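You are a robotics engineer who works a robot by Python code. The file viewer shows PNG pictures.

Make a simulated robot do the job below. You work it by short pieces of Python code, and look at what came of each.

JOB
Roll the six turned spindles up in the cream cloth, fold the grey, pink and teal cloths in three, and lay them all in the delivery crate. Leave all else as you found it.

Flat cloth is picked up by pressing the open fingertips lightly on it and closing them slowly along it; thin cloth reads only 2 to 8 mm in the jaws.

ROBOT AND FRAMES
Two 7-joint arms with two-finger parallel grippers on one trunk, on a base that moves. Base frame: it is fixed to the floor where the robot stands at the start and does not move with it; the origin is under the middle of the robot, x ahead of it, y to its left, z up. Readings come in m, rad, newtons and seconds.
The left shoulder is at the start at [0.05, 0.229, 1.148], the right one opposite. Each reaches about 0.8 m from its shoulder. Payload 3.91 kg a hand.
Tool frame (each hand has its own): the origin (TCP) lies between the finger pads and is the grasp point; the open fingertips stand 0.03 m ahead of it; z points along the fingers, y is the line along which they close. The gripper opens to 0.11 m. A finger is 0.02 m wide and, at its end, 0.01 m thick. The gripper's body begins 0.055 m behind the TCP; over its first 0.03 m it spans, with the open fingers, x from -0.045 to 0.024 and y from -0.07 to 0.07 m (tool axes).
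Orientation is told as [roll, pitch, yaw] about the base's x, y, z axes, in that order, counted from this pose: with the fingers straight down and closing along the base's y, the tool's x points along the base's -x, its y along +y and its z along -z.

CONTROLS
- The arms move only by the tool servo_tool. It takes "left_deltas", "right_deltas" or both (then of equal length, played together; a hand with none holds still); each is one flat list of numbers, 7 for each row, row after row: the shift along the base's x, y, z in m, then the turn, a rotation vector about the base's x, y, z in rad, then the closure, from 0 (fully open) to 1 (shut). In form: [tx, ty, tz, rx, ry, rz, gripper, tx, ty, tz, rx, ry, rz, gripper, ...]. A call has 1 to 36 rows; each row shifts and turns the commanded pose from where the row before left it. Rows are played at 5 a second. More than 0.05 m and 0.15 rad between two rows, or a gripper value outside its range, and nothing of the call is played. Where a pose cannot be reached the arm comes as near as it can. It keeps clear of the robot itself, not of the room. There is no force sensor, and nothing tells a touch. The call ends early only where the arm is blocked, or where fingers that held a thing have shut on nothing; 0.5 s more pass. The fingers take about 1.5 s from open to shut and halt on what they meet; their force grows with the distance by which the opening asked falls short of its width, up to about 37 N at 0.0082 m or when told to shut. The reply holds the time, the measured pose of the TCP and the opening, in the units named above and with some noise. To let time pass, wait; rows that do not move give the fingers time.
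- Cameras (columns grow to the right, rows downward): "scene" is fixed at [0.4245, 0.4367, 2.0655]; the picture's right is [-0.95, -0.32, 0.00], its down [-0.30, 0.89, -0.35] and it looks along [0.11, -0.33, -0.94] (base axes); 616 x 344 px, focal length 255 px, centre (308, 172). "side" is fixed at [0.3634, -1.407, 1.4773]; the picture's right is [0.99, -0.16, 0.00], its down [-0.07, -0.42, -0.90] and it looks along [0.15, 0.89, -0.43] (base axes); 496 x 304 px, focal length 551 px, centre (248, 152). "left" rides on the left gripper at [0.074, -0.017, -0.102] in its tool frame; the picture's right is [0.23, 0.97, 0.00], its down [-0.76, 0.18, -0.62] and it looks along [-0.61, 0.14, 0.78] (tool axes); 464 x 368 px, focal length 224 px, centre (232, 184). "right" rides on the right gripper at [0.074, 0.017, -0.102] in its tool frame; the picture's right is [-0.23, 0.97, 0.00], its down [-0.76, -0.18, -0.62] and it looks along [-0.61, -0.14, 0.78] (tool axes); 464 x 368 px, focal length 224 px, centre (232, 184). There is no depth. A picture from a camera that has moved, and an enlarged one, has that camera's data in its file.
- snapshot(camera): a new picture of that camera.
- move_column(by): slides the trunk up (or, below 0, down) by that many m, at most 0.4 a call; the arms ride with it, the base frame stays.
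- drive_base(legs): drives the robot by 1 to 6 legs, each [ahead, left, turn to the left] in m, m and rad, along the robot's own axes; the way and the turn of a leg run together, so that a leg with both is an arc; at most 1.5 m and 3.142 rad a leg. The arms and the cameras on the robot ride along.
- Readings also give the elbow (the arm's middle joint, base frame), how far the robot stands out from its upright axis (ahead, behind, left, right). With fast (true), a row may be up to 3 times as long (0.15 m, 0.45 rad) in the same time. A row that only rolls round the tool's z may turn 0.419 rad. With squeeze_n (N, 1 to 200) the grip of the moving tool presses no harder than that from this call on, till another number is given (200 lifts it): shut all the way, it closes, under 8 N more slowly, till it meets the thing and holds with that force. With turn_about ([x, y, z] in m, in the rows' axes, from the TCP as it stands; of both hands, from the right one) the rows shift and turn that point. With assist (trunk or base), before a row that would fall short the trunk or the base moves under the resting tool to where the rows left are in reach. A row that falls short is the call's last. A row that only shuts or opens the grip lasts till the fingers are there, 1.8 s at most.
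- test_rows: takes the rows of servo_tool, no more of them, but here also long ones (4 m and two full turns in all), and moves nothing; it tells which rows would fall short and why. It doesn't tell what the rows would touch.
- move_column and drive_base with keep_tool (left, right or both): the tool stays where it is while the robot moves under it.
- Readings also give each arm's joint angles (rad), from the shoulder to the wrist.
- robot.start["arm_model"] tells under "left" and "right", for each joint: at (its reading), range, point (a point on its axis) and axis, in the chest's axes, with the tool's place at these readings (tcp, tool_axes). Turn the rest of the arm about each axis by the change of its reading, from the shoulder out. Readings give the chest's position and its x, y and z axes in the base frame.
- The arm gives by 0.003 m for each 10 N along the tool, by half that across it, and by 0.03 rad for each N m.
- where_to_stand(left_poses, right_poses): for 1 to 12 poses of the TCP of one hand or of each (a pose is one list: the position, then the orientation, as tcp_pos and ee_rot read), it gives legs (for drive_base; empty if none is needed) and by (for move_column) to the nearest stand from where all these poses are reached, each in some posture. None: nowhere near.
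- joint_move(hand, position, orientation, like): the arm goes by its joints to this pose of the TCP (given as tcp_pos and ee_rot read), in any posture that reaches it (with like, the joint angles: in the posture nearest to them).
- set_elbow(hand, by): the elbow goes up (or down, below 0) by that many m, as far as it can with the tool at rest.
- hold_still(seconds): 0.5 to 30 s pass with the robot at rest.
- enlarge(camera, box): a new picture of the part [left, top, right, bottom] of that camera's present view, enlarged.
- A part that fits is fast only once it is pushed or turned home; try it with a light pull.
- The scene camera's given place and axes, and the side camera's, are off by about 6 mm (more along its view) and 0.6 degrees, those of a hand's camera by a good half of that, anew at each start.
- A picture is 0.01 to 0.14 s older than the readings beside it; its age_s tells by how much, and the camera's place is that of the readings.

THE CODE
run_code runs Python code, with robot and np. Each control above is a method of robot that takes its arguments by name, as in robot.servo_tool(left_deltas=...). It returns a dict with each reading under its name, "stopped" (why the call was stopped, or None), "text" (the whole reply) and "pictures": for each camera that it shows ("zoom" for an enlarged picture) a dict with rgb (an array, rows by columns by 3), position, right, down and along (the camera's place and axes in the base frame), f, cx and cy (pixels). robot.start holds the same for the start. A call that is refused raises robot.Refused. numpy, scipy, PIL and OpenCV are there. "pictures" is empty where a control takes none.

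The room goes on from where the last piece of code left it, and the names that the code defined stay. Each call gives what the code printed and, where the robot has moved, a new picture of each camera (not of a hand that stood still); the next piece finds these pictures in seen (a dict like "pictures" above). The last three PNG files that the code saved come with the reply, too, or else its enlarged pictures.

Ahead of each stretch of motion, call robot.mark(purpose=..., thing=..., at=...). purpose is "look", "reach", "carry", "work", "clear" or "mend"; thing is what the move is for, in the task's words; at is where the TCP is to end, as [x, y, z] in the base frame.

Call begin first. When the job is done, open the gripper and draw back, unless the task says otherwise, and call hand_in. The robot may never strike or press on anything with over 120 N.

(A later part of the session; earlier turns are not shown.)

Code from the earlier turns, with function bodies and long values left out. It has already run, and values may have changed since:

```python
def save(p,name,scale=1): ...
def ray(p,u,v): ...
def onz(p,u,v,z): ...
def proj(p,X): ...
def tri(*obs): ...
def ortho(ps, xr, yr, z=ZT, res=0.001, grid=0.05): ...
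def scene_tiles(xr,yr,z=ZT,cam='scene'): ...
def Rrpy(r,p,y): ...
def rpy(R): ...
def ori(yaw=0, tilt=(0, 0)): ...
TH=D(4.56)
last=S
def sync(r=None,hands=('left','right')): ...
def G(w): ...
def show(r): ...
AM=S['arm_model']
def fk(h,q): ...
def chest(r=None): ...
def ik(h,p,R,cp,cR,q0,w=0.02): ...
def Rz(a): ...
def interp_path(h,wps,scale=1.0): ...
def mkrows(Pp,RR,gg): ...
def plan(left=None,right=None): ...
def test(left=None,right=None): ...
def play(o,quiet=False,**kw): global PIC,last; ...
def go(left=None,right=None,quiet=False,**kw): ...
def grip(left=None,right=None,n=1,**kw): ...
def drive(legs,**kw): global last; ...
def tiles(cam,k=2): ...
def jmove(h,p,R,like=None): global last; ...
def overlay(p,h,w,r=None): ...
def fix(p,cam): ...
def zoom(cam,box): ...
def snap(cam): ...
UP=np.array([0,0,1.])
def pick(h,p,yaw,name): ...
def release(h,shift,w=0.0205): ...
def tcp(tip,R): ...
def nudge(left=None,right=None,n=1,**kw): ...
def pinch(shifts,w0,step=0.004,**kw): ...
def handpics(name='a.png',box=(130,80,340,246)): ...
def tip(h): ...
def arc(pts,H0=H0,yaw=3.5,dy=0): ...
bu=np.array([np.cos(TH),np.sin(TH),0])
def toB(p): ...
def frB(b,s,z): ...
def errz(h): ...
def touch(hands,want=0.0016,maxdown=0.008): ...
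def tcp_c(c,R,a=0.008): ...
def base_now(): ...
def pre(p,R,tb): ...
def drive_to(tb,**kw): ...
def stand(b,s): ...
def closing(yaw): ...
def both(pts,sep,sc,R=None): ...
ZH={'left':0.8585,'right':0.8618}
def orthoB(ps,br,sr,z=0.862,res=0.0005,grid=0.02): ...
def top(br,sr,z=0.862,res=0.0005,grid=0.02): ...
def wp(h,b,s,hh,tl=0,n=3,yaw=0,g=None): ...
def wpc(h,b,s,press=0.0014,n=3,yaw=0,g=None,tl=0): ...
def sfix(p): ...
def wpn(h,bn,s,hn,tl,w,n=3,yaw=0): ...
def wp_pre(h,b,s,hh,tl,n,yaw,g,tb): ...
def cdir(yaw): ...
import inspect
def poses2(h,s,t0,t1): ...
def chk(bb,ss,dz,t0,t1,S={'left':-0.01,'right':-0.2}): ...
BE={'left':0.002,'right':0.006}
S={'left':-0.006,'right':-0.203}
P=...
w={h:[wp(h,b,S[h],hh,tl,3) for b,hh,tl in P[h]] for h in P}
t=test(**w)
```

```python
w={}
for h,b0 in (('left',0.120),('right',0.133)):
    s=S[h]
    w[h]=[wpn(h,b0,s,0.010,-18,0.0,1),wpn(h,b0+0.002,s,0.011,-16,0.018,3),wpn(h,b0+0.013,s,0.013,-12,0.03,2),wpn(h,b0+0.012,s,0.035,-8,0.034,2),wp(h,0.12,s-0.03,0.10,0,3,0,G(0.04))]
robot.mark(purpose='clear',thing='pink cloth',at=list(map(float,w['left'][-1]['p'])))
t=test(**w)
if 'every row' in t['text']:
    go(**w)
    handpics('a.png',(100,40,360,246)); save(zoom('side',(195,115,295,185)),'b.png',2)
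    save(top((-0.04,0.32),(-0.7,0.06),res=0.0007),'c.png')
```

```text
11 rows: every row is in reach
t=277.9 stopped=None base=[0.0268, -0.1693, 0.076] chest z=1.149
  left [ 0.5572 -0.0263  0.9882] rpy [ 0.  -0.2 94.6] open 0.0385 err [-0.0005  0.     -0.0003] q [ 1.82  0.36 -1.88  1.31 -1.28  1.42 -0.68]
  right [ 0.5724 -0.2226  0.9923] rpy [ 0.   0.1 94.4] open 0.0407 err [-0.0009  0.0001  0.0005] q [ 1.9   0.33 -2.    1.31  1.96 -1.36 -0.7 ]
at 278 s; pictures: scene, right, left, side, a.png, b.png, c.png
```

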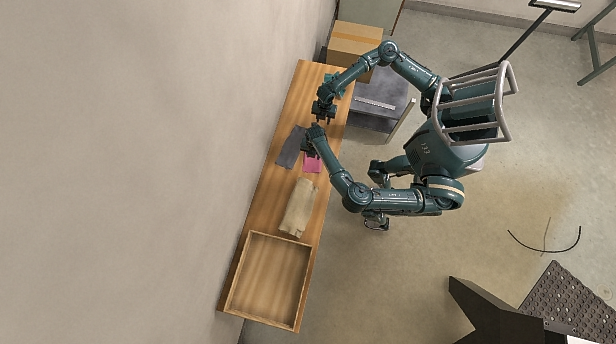

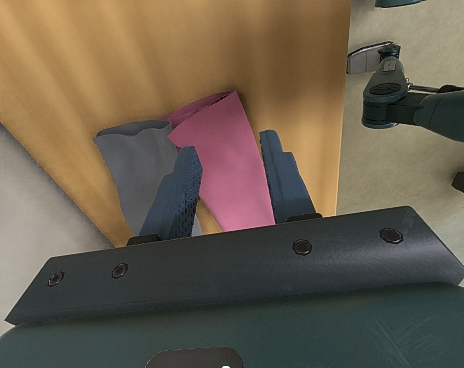

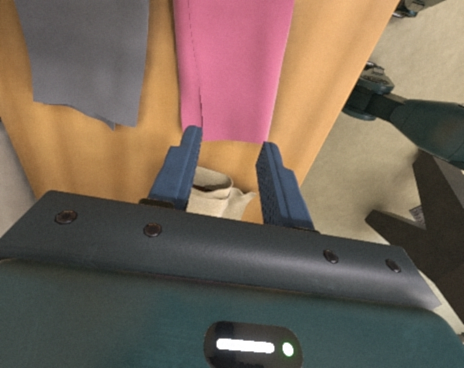

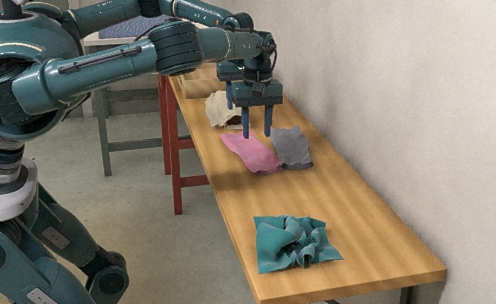

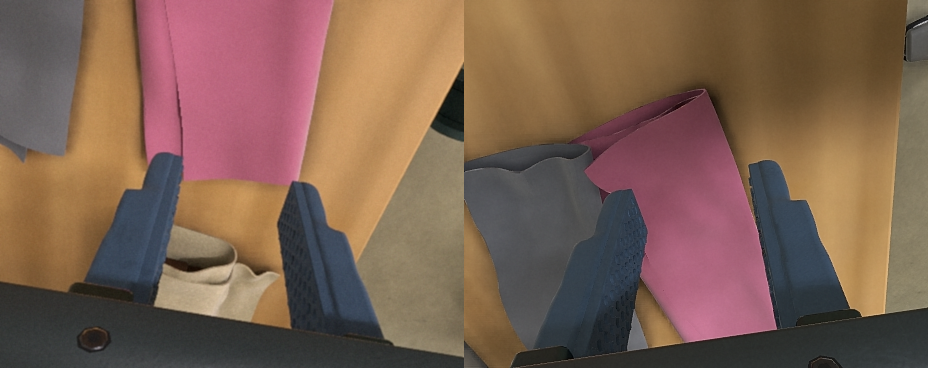

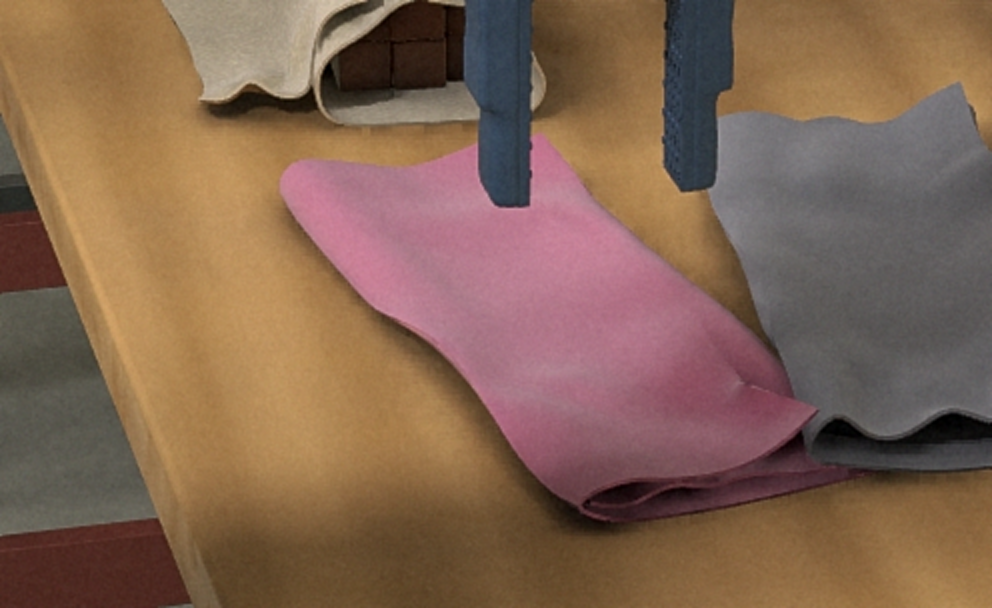

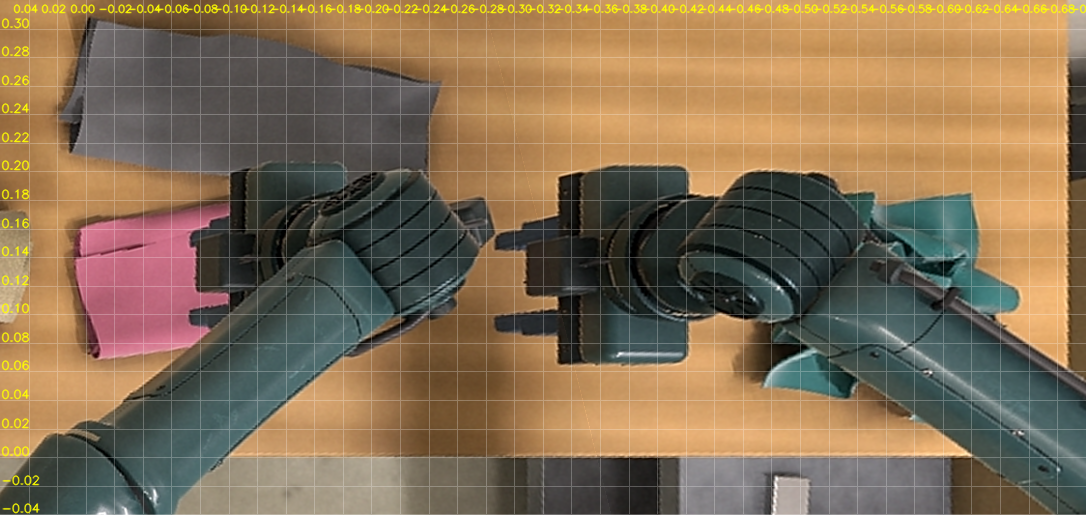

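```python
ps=sfix(zoom('side',(244,200,354,282)))
save(ps,'a.png',2)
save(orthoB([ps],(-0.02,0.26),(-0.70,-0.40),z=0.862,res=0.0004,grid=0.02),'b.png')
save(top((-0.02,0.26),(-0.70,-0.40),res=0.0004),'c.png')
```

```text
at 278 s; pictures: a.png, b.png, c.png
```

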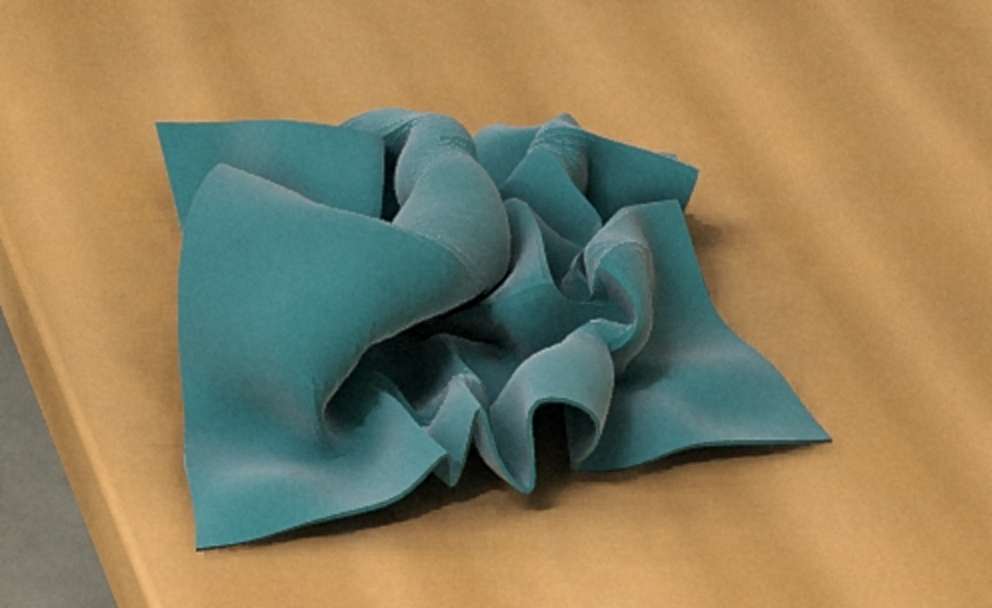

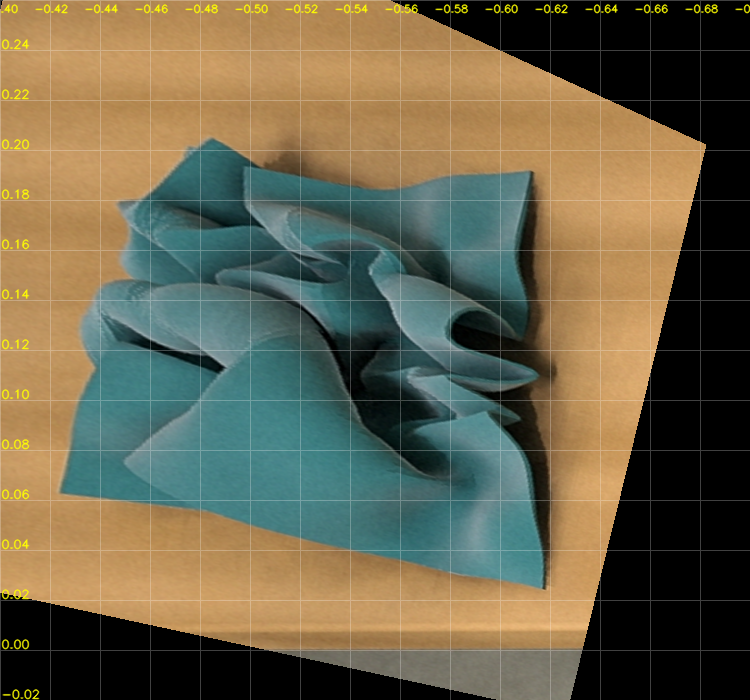

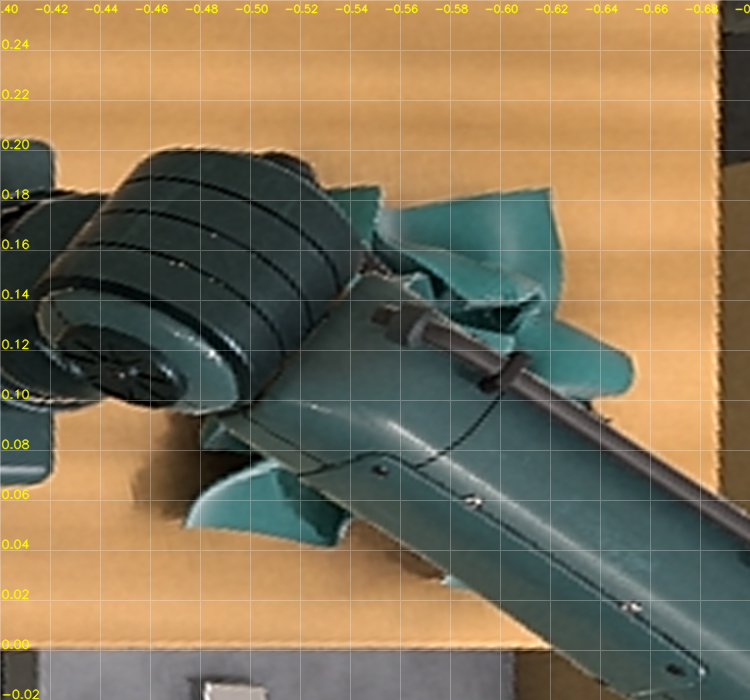

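```python
def chk2(bb,ss,dz,P):
    st=stand(bb,ss); cR=Rz(TH); cp=np.r_[st[:2],1.148+dz]+cR@np.array([-0.0015,0.0025,0])
    out=[]
    for h in P:
        q=np.array(last[h+'_joint angles']); lo,hi=np.array(AM[h]['range']).T; l=[]
        for d in P[h]:
            q,e,er,_=ik(h,d['p'],d['R'],cp,cR,q); m=np.minimum(q-lo,hi-q)
            l.append('%.2f(j%d)%s'%(m.min(),m.argmin()+1,'!' if max(e,er*0.2)>0.002 else ''))
        out.append(h[0]+' '+' '.join(l))
    return '\n   '.join(out)
def seq(h,s0,s,t0):
    return [wp(h,0.055,s0,0.02,t0),wp(h,0.04,s,0.03,15),wp(h,-0.045,s,0.26,-15),wp(h,-0.04,s,0.05,-15),wp(h,0.12,s,0.035,0),wp(h,0.25,s,0.035,20),wp(h,0.10,s,0.01,15),wpn(h,-0.03,s,-0.016,35,0.045),wp(h,0.13,s,0.012,-10)]
PP={'left':seq('left',-0.47,-0.32,30),'right':seq('right',-0.6,-0.53,0)}
for bb,ss in ((-0.42,-0.36),(-0.40,-0.36),(-0.38,-0.36),(-0.40,-0.33)):
    print(bb,ss,'\n  ',chk2(bb,ss,0,PP))
p=zoom('scene',(330,20,450,160)); save(p,'a.png',2)
```

```text
-0.42 -0.36 
   l 0.26(j2) 0.65(j3) 0.17(j6) 0.52(j6) 0.60(j2) 0.43(j2) 0.65(j3) 0.35(j4) 0.34(j6)
   r 0.40(j3) 0.44(j3) 0.18(j6) 0.58(j3) 0.58(j3) 0.57(j3) 0.49(j3) 0.13(j4) 0.37(j6)
-0.4 -0.36 
   l 0.27(j2) 0.62(j4) 0.18(j6) 0.53(j6) 0.61(j6) 0.50(j2) 0.66(j3) 0.30(j4) 0.34(j6)
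   r 0.39(j3) 0.43(j4) 0.19(j6) 0.56(j4) 0.58(j3) 0.57(j3) 0.49(j3) 0.07(j4) 0.38(j6)
-0.38 -0.36 
   l 0.26(j2) 0.55(j4) 0.20(j6) 0.54(j6) 0.61(j6) 0.55(j2) 0.68(j3) 0.25(j4) 0.34(j6)
   r 0.38(j3) 0.35(j4) 0.20(j6) 0.48(j4) 0.58(j3) 0.57(j3) 0.50(j3) 0.02(j4)! 0.39(j6)
-0.4 -0.33 
   l 0.16(j2) 0.64(j3) 0.19(j6) 0.54(j6) 0.55(j2) 0.40(j2) 0.62(j2) 0.37(j4) 0.36(j6)
   r 0.38(j3) 0.41(j4) 0.16(j6) 0.54(j4) 0.56(j3) 0.56(j3) 0.48(j3) 0.05(j4) 0.39(j6)
at 278 s; pictures: a.png
```

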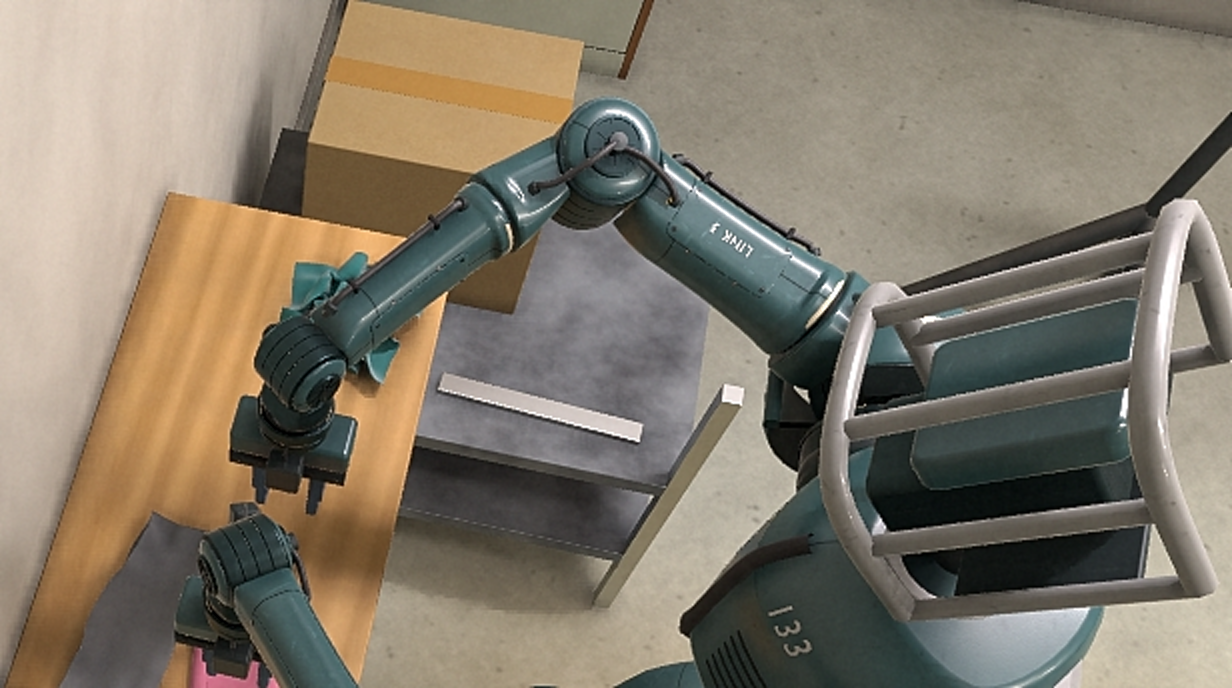

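```python
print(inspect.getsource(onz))
f=onz(p,(600/2,603/2),0.0); print(toB(f))
for z in (0.5,0.6,0.7,0.8,0.9): print(z,toB(onz(p,(731/2,393/2),z)))
print(last['stands out'])
```

```text
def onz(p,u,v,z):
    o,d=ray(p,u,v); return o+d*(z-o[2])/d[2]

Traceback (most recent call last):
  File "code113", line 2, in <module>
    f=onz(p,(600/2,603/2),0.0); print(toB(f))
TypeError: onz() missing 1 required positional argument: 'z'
at 278 s; pictures: none, as the robot has not moved
```

```python
f=onz(p,600/2,603/2,0.0); print(toB(f))
for z in (0.5,0.6,0.7,0.8,0.9): print(z,toB(onz(p,731/2,393/2,z)))
print(last['stands out'])
```

```text
[-0.4128 -0.7508  0.    ]
0.5 [-0.4483 -0.8572  0.5   ]
0.6 [-0.4182 -0.7746  0.6   ]
0.7 [-0.388  -0.6919  0.7   ]
0.8 [-0.3578 -0.6093  0.8   ]
0.9 [-0.3276 -0.5267  0.9   ]
[0.6, 0.3, 0.39, 0.38]
at 278 s; pictures: none, as the robot has not moved
```

```python
robot.mark(purpose='reach',thing='teal cloth',at=list(map(float,wp('left',0.055,-0.47,0.02,30)['p'])))
r=drive_to(stand(-0.415,-0.345))
for h in ('left','right'): print(h,toB(tip(h)))
pr=tiles('right')
save(orthoB(pr,(-0.02,0.24),(-0.68,-0.40),z=0.865,res=0.0004,grid=0.02),'a.png')
save(zoom('right',(120,0,400,222)),'b.png',2)
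save(top((-0.04,0.32),(-0.7,0.06),res=0.0007),'c.png')
```

```text
t=280.5 stopped=None base=[0.0495, -0.3739, 0.087] chest z=1.149
  left [ 0.5796 -0.2305  0.988 ] rpy [ 0.  -0.1 94.8] open 0.0385 err [0. 0. 0.] q [ 1.82  0.35 -1.88  1.31 -1.28  1.42 -0.68]
  right [ 0.5955 -0.4271  0.9921] rpy [ 0.1  0.1 94.6] open 0.0407 err [0. 0. 0.] q [ 1.9   0.33 -2.    1.31  1.96 -1.36 -0.7 ]
left [ 0.1256 -0.2412  0.958 ]
right [ 0.1258 -0.4386  0.9621]
at 280 s; pictures: scene, right, left, side, a.png, b.png, c.png
```

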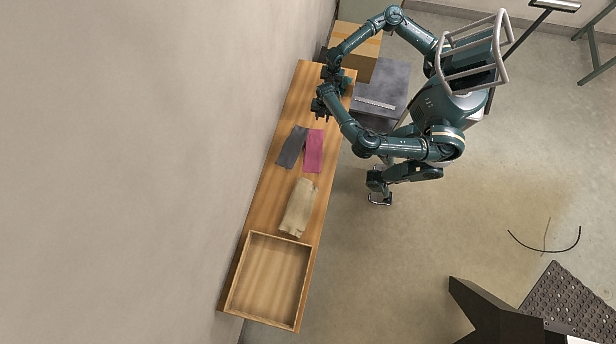

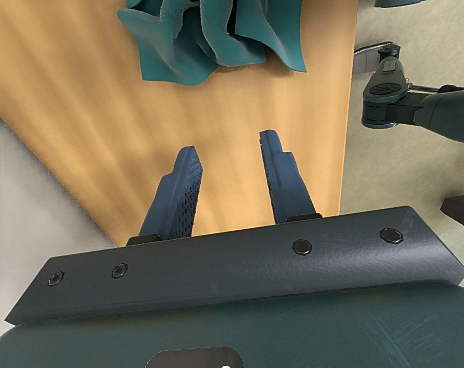

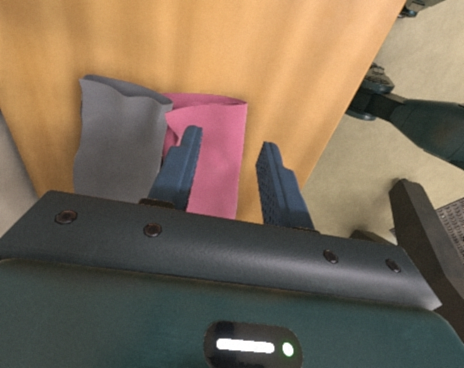

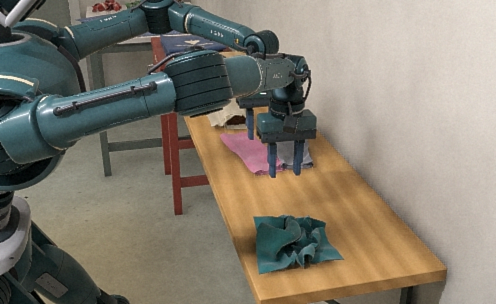

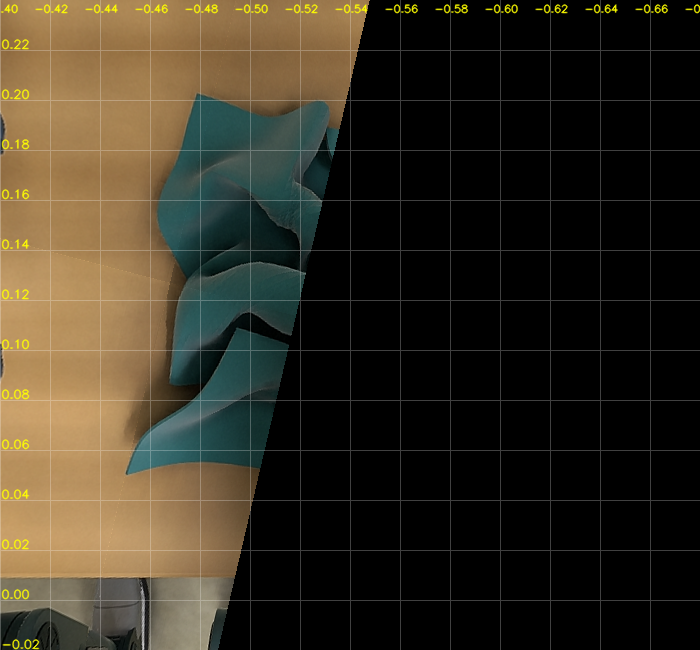

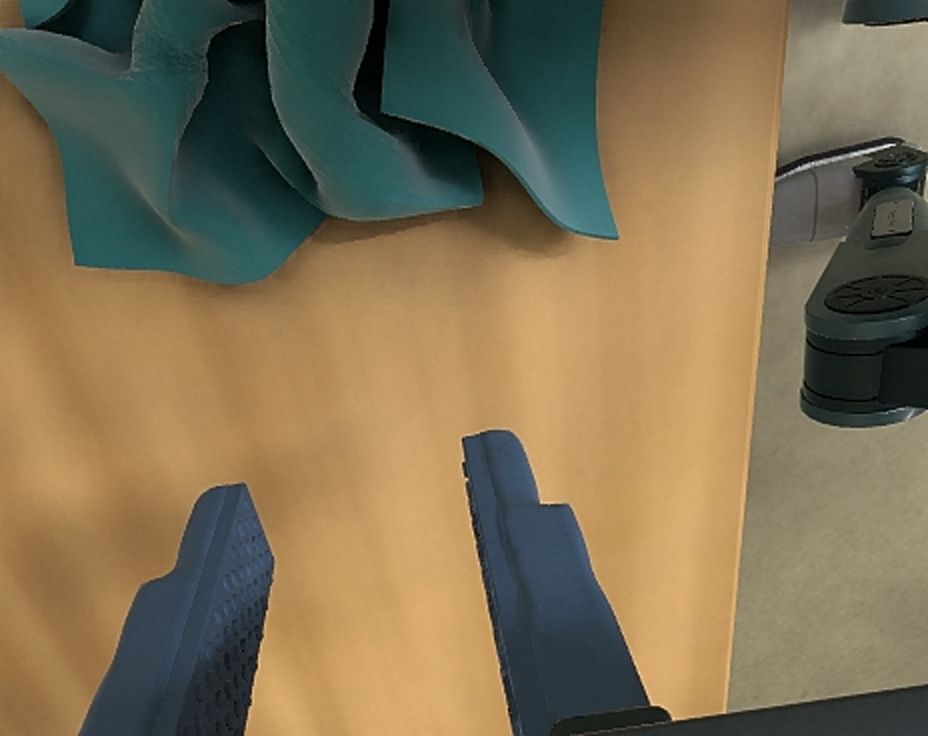

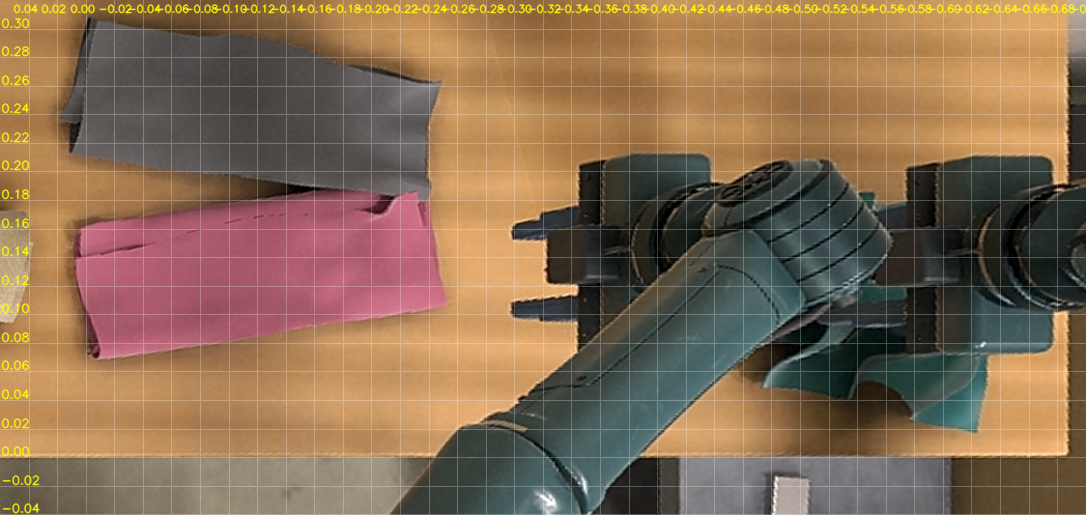

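```python
zr=zoom('right',(120,0,400,222)); zs=sfix(zoom('side',(244,200,354,282)))
sc=snap('scene'); uv=proj(sc,[frB(0.05,-0.55,0.87)])[0]; print(uv)
zc=zoom('scene',(uv[0]-36,uv[1]-24,uv[0]+36,uv[1]+24))
save(zs,'a.png',2); save(zc,'b.png',2)
save(zoom('right',(240,0,340,90)),'c.png',2)
```

```text
[345.3     86.4298]
at 280 s; pictures: a.png, b.png, c.png
```

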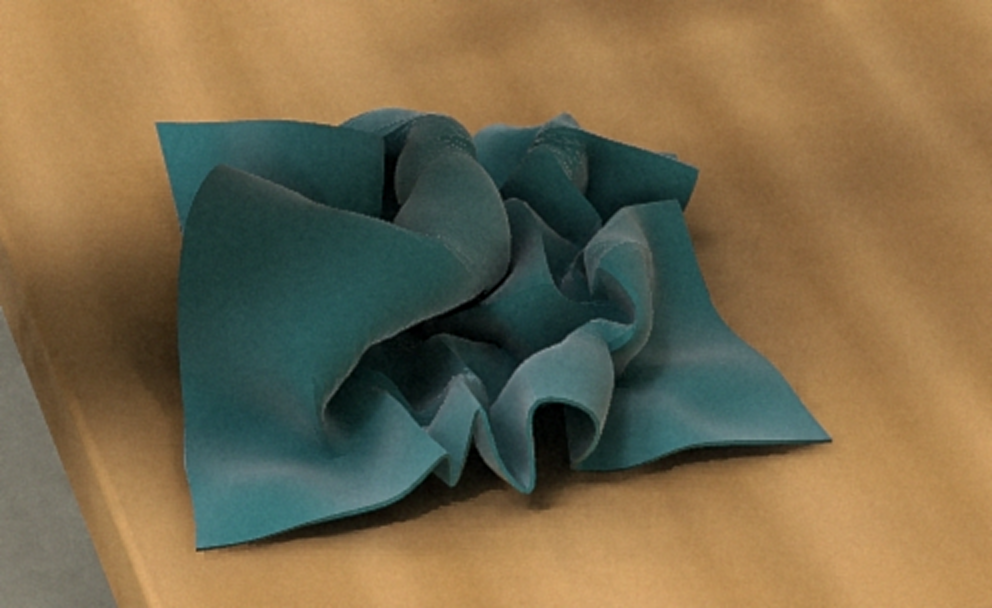

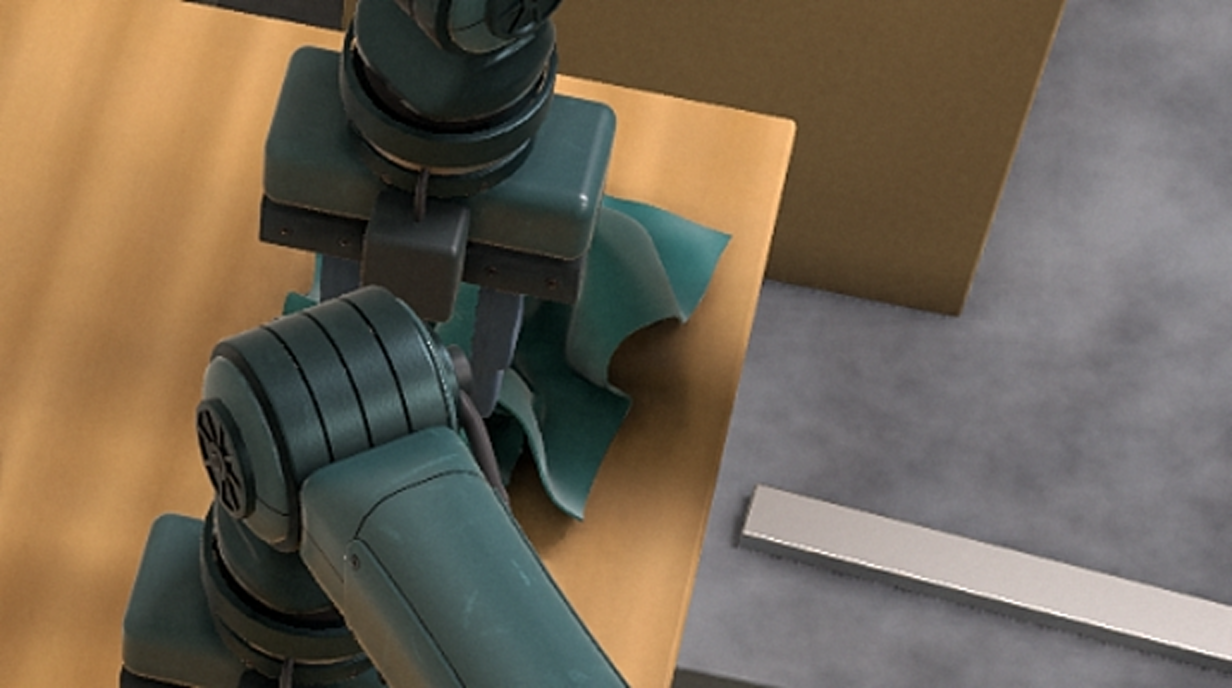

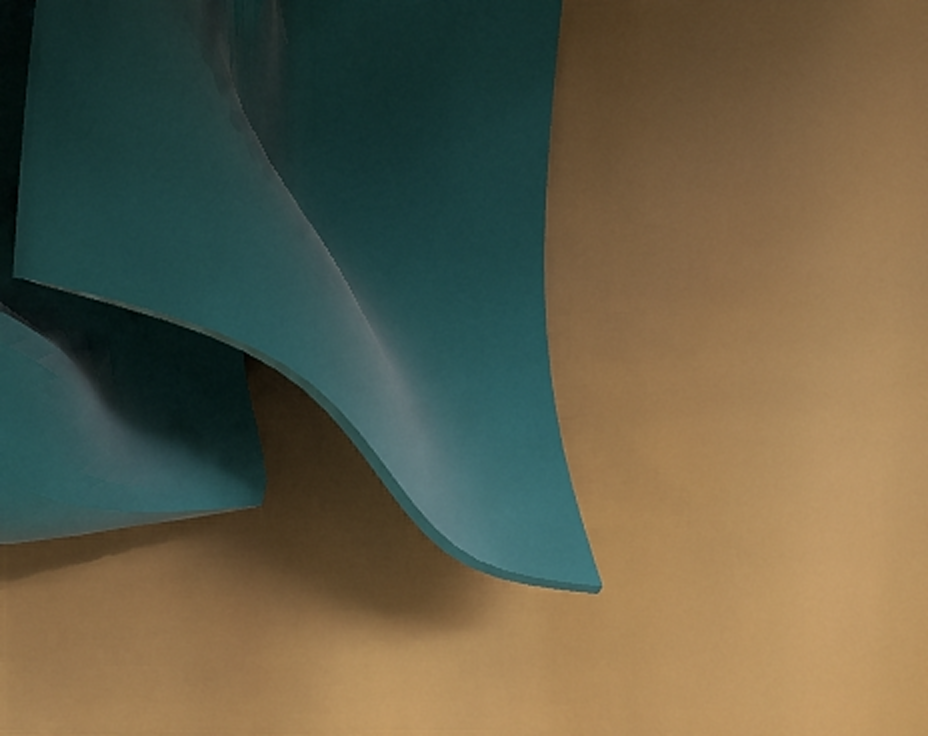

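```python
for nm,obs in (('NL',[(zr,619/2,239/2),(zs,157/2,123/2),(zc,583/2,520/2)]),('NL side+scene',[(zs,157/2,123/2),(zc,583/2,520/2)]),('NR',[(zs,197/2,549/2),(zc,731/2,236/2)]),('Lfold',[(zr,382/2,112/2),(zs,384/2,135/2)])):
    X,res=tri(*obs); print(nm,toB(X),res)
print(toB(onz(zc,630/2,400/2,0.862)),toB(onz(zc,683/2,321/2,0.862)))
```

```text
NL [ 0.0527 -0.4565  0.883 ] [0.0025, 0.0024, 0.0044]
NL side+scene [ 0.0515 -0.458   0.8833] [0.0032, 0.0032]
NR [ 0.0204 -0.6211  0.8651] [0.0031, 0.0031]
Lfold [ 0.1083 -0.4969  0.895 ] [0.0003, 0.0003]
[ 0.0418 -0.5338  0.862 ] [ 0.0284 -0.5768  0.862 ]
at 280 s; pictures: none, as the robot has not moved
```

```python
w={'left':[wp('left',0.07,-0.36,0.075,25,4,0,G(0.045)),wpn('left',0.028,-0.462,0.022,47,0.045,4),wpn('left',0.040,-0.469,0.0095,50,0.045,2)],
   'right':[wp('right',0.10,-0.57,0.10,0,4,0,G(0.04)),wp('right',0.06,-0.64,0.075,0,5,0,G(0.04))]}
t=test(**w)
if 'every row' in t['text']:
    go(**w)
    handpics('a.png',(100,0,360,206)); save(zoom('side',(224,190,344,282)),'b.png',2)
    save(zoom('left',(160,70,310,190)),'c.png',2)
```

```text
10 rows: every row is in reach
t=282.9 stopped=None base=[0.0496, -0.3742, 0.087] chest z=1.148
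  left [ 0.5044 -0.4657  0.9043] rpy [-50.1   0.   94.7] open 0.0454 err [ 0.0005 -0.0007 -0.0002] q [ 1.7  -0.27 -2.07  1.61 -2.3   1.4   0.56]
  right [ 0.546  -0.6336  0.9668] rpy [ 0.   0.2 94.6] open 0.0407 err [ 0.0001 -0.0004  0.    ] q [ 2.01  0.93 -2.14  1.72  1.8  -1.34 -0.88]
at 283 s; pictures: scene, right, left, side, a.png, b.png, c.png
```

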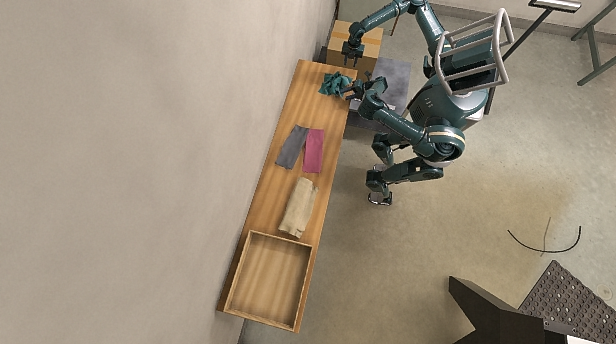

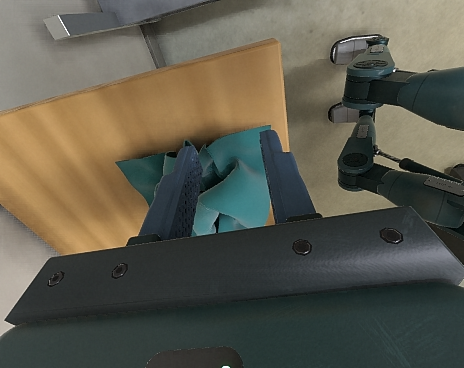

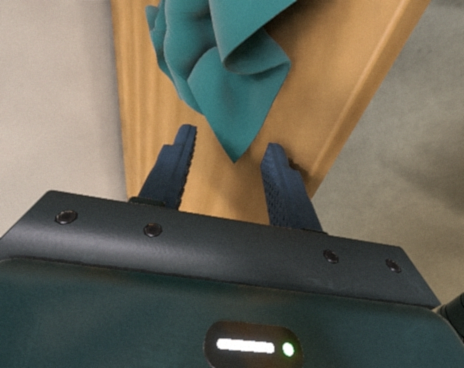

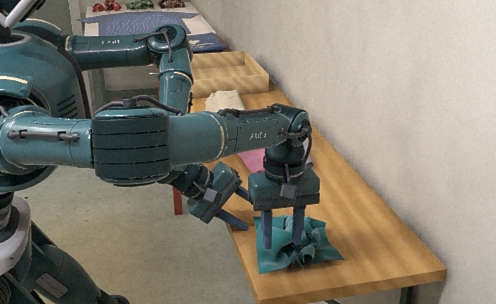

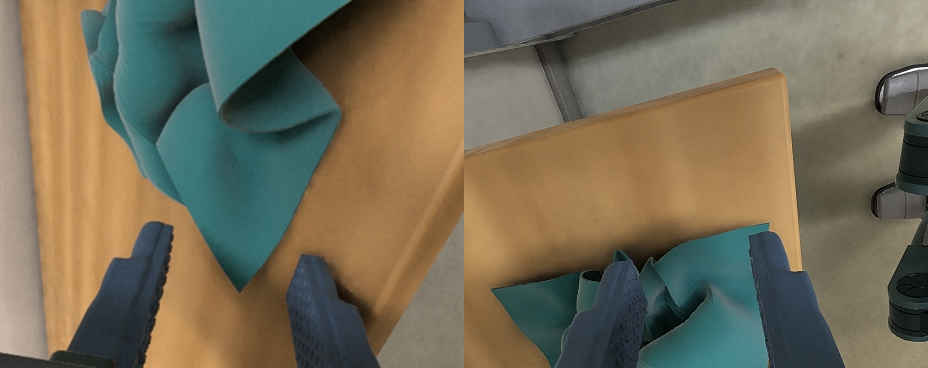

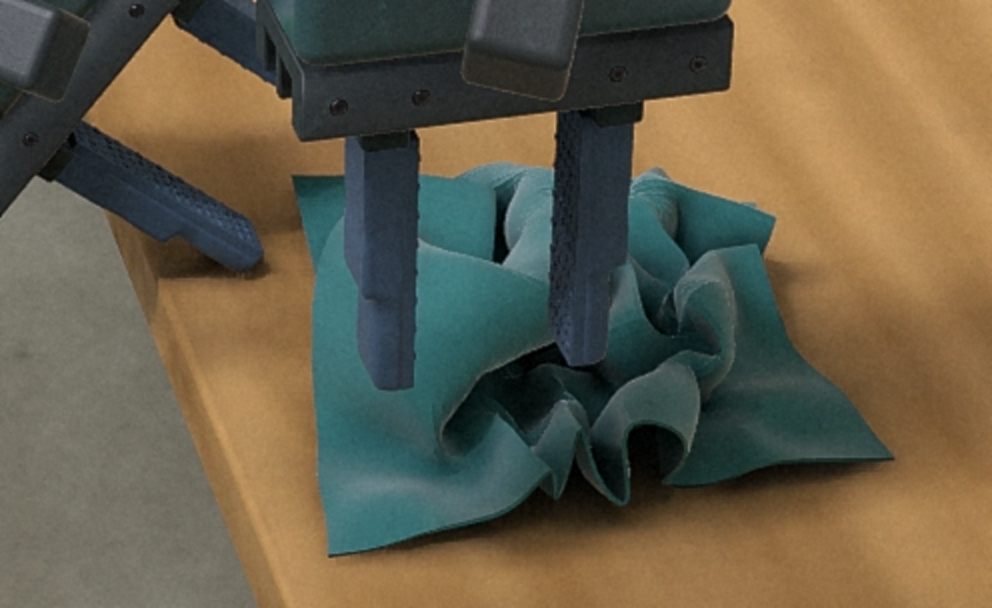

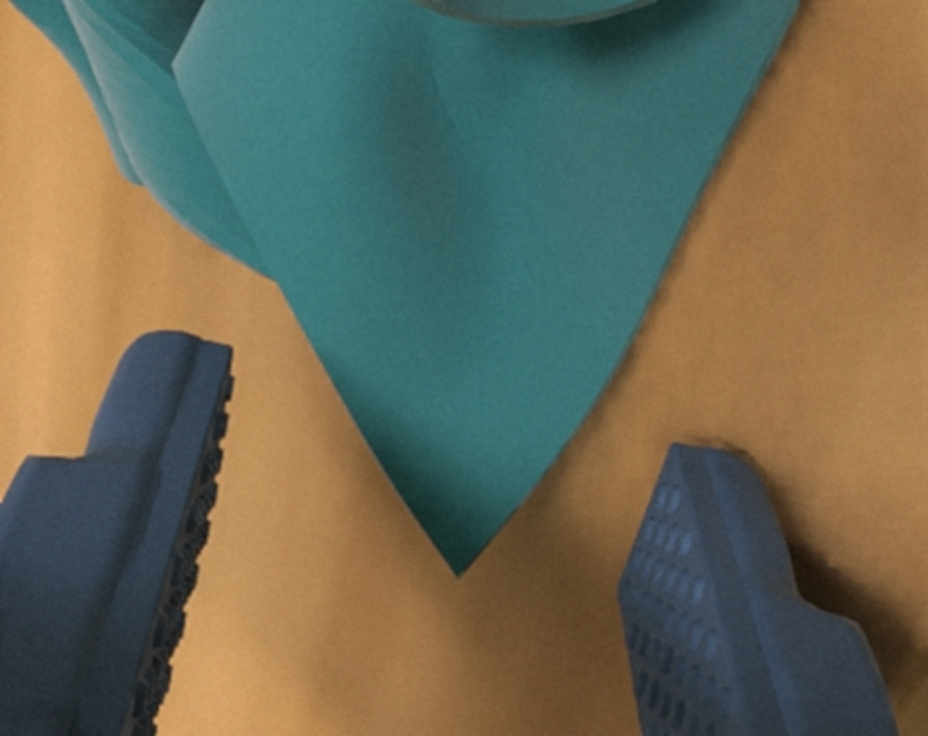

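```python
zl=zoom('left',(160,70,310,190))
X,res=tri((zl,459/2,576/2),(zs,157/2,123/2),(zc,583/2,520/2),(zr,619/2,239/2)); print(toB(X),res)
# epipolar matching of near edge: left cam polyline vs right cam polyline
EL=[(459,576),(530,495),(600,395),(660,280),(720,150),(800,0)]
ER=np.array([(619,239),(609,205),(601,165),(597,110),(599,55),(603,0)],float)
tt=np.linspace(0,len(ER)-1,200); ERi=np.c_[np.interp(tt,range(len(ER)),ER[:,0]),np.interp(tt,range(len(ER)),ER[:,1])]
zr2=dict(zr); zr2['position']=np.array(zr['position'])-bu*0.006-UP*0.003
for u,v in EL:
    c=[tri((zl,u/2,v/2),(zr2,a/2,b/2)) for a,b in ERi]; k=int(np.argmin([x[1][0] for x in c])); print((u,v),toB(c[k][0])-[0,0,ZH['left']],c[k][1])
```

```text
[ 0.0524 -0.4569  0.882 ] [0.0017, 0.0026, 0.0042, 0.0028]
(459, 576) [ 0.0503 -0.4592  0.024 ] [0.0, 0.0]
(530, 495) [ 0.0507 -0.4682  0.0155] [0.0, 0.0]
(600, 395) [ 0.0503 -0.4804  0.0093] [0.0, 0.0]
(660, 280) [ 0.049  -0.4944  0.0073] [0.0001, 0.0001]
(720, 150) [ 0.0479 -0.5064  0.0057] [0.0021, 0.0021]
(800, 0) [ 0.0477 -0.5134  0.001 ] [0.0093, 0.0093]
at 283 s; pictures: 756_zoom.png
```

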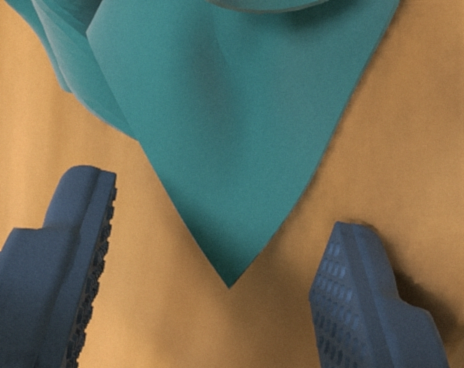

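```python
L='left'
w=[wpn(L,0.047,-0.4635,0.009,50,0.043,1),wpn(L,0.058,-0.4645,0.0105,50,0.040,2),wpn(L,0.066,-0.471,0.019,50,0.030,2)]
go(left=w)
save(zoom('left',(160,70,310,190)),'c.png',2); save(zoom('side',(224,190,304,250)),'b.png',2)
```

```text
t=284.3 stopped=None base=[0.0496, -0.3742, 0.087] chest z=1.148
  left [ 0.5251 -0.4661  0.9082] rpy [-50.1  -0.1  94.7] open 0.0306 err [-0.     -0.0008 -0.0001] q [ 1.7  -0.26 -2.07  1.54 -2.3   1.35  0.5 ]
  right [ 0.546  -0.6336  0.9669] rpy [ 0.   0.2 94.6] open 0.0407 err [ 0.0001 -0.0004  0.0001] q [ 2.01  0.93 -2.14  1.72  1.8  -1.34 -0.88]
at 284 s; pictures: scene, left, side, c.png, b.png
```

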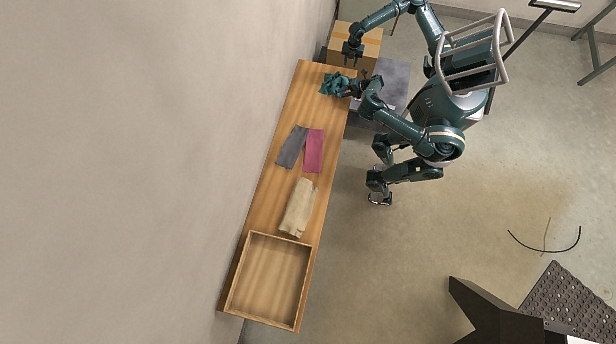

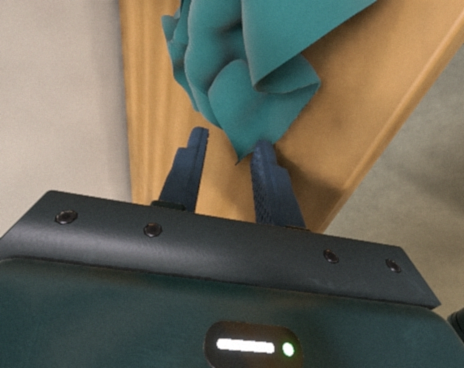

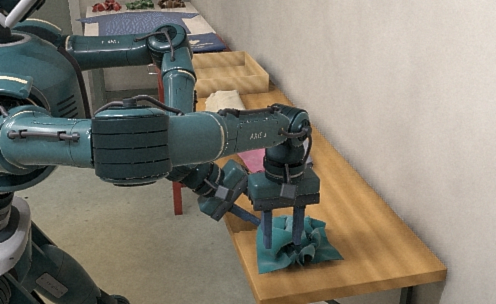

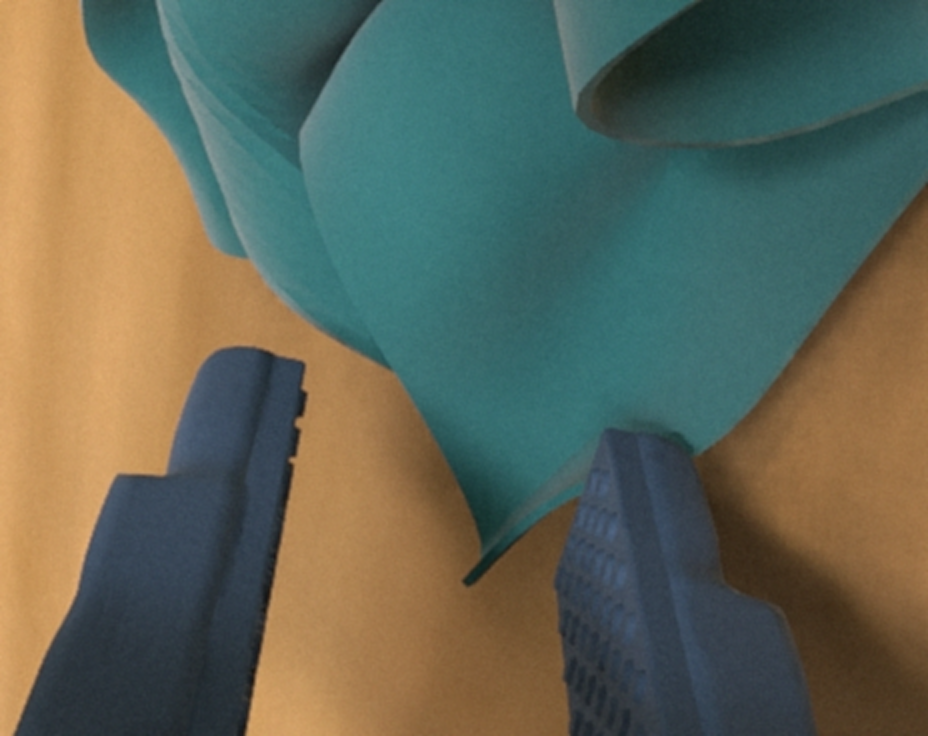

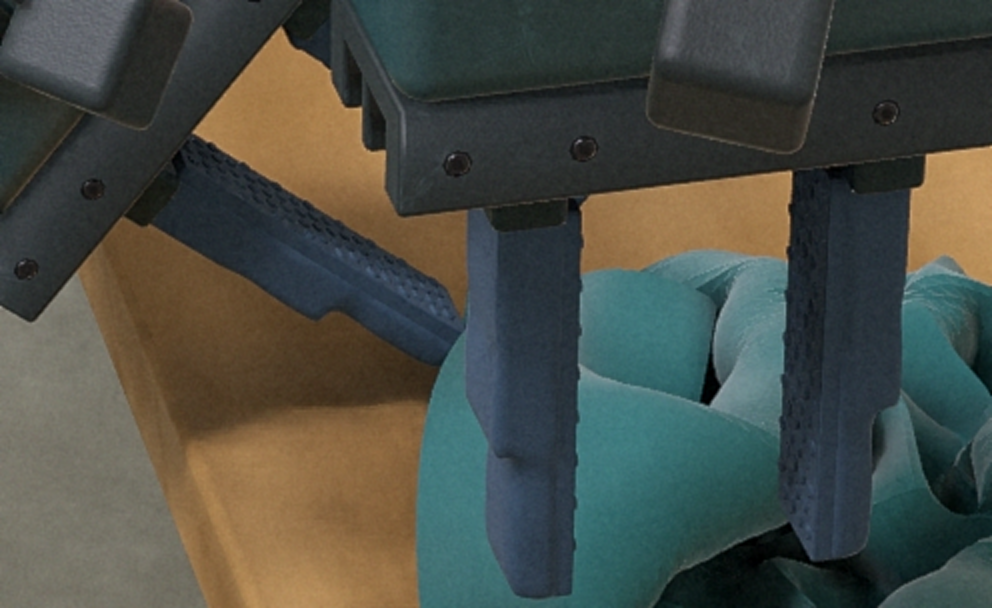

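```python
uv=proj(snap('scene'),[frB(0.07,-0.48,0.88)])[0]
zc=zoom('scene',(uv[0]-30,uv[1]-20,uv[0]+30,uv[1]+20)); save(zc,'a.png',2)
save(zoom('right',(170,140,310,250)),'b.png',2)
```

```text
at 284 s; pictures: a.png, b.png
```

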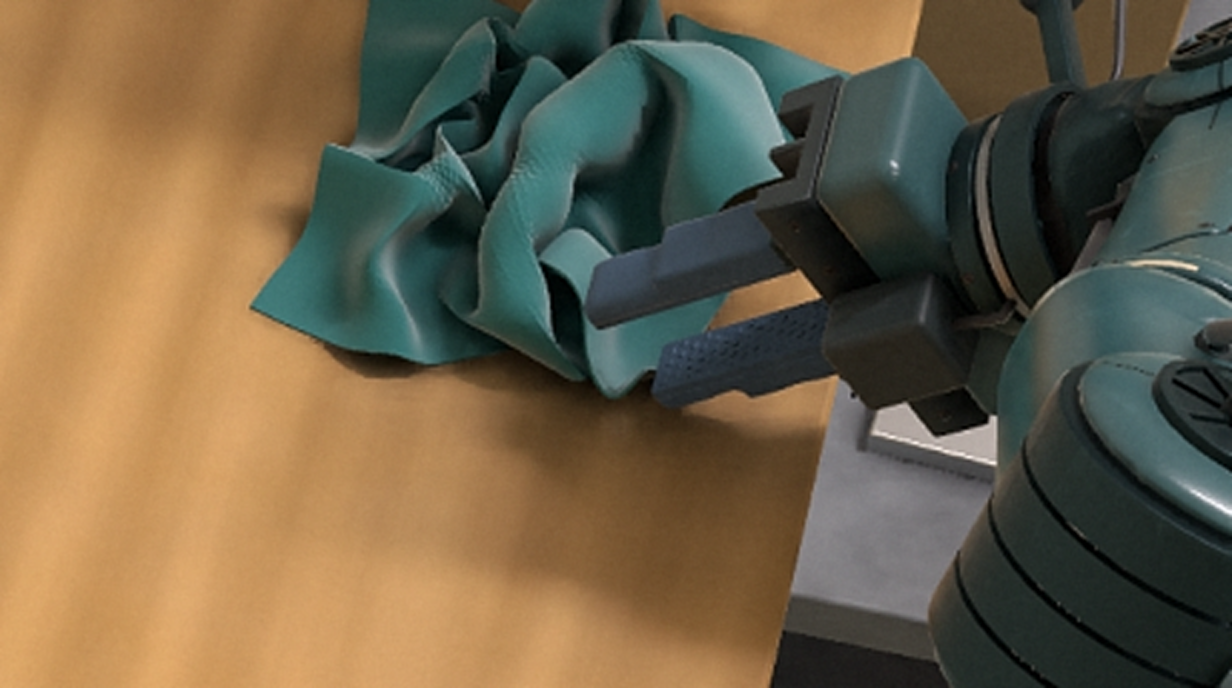

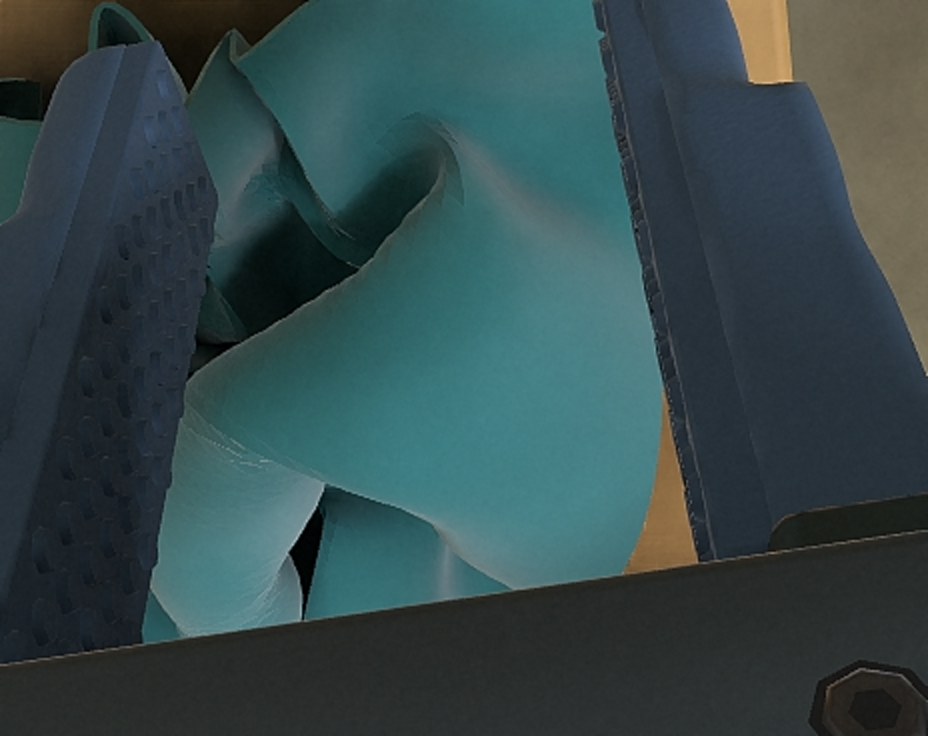

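```python
robot.mark(purpose='mend',thing='teal cloth',at=list(map(float,wpn(L,0.066,-0.47,0.01,50,0.04)['p'])))
w=[wpn(L,0.062,-0.455,0.017,50,0.036,2),wpn(L,0.066,-0.441,0.009,50,0.042,2)]
go(left=w)
zl=zoom('left',(160,40,330,180)); save(zl,'c.png',2)
zs=sfix(zoom('side',(224,190,304,250))); save(zs,'b.png',2)
zc=zoom('scene',(uv[0]-30,uv[1]-20,uv[0]+30,uv[1]+20)); save(zc,'a.png',2)
```

```text
t=285.9 stopped=None base=[0.0496, -0.3742, 0.087] chest z=1.149
  left [ 0.5264 -0.4356  0.9028] rpy [-50.1   0.   94.7] open 0.0425 err [-0.0002 -0.0005 -0.0001] q [ 1.71 -0.18 -2.1   1.64 -2.33  1.34  0.54]
  right [ 0.546  -0.6336  0.9669] rpy [ 0.   0.2 94.6] open 0.0407 err [ 0.0001 -0.0004  0.0001] q [ 2.01  0.93 -2.14  1.72  1.8  -1.34 -0.88]
at 286 s; pictures: scene, left, side, c.png, b.png, a.png
```

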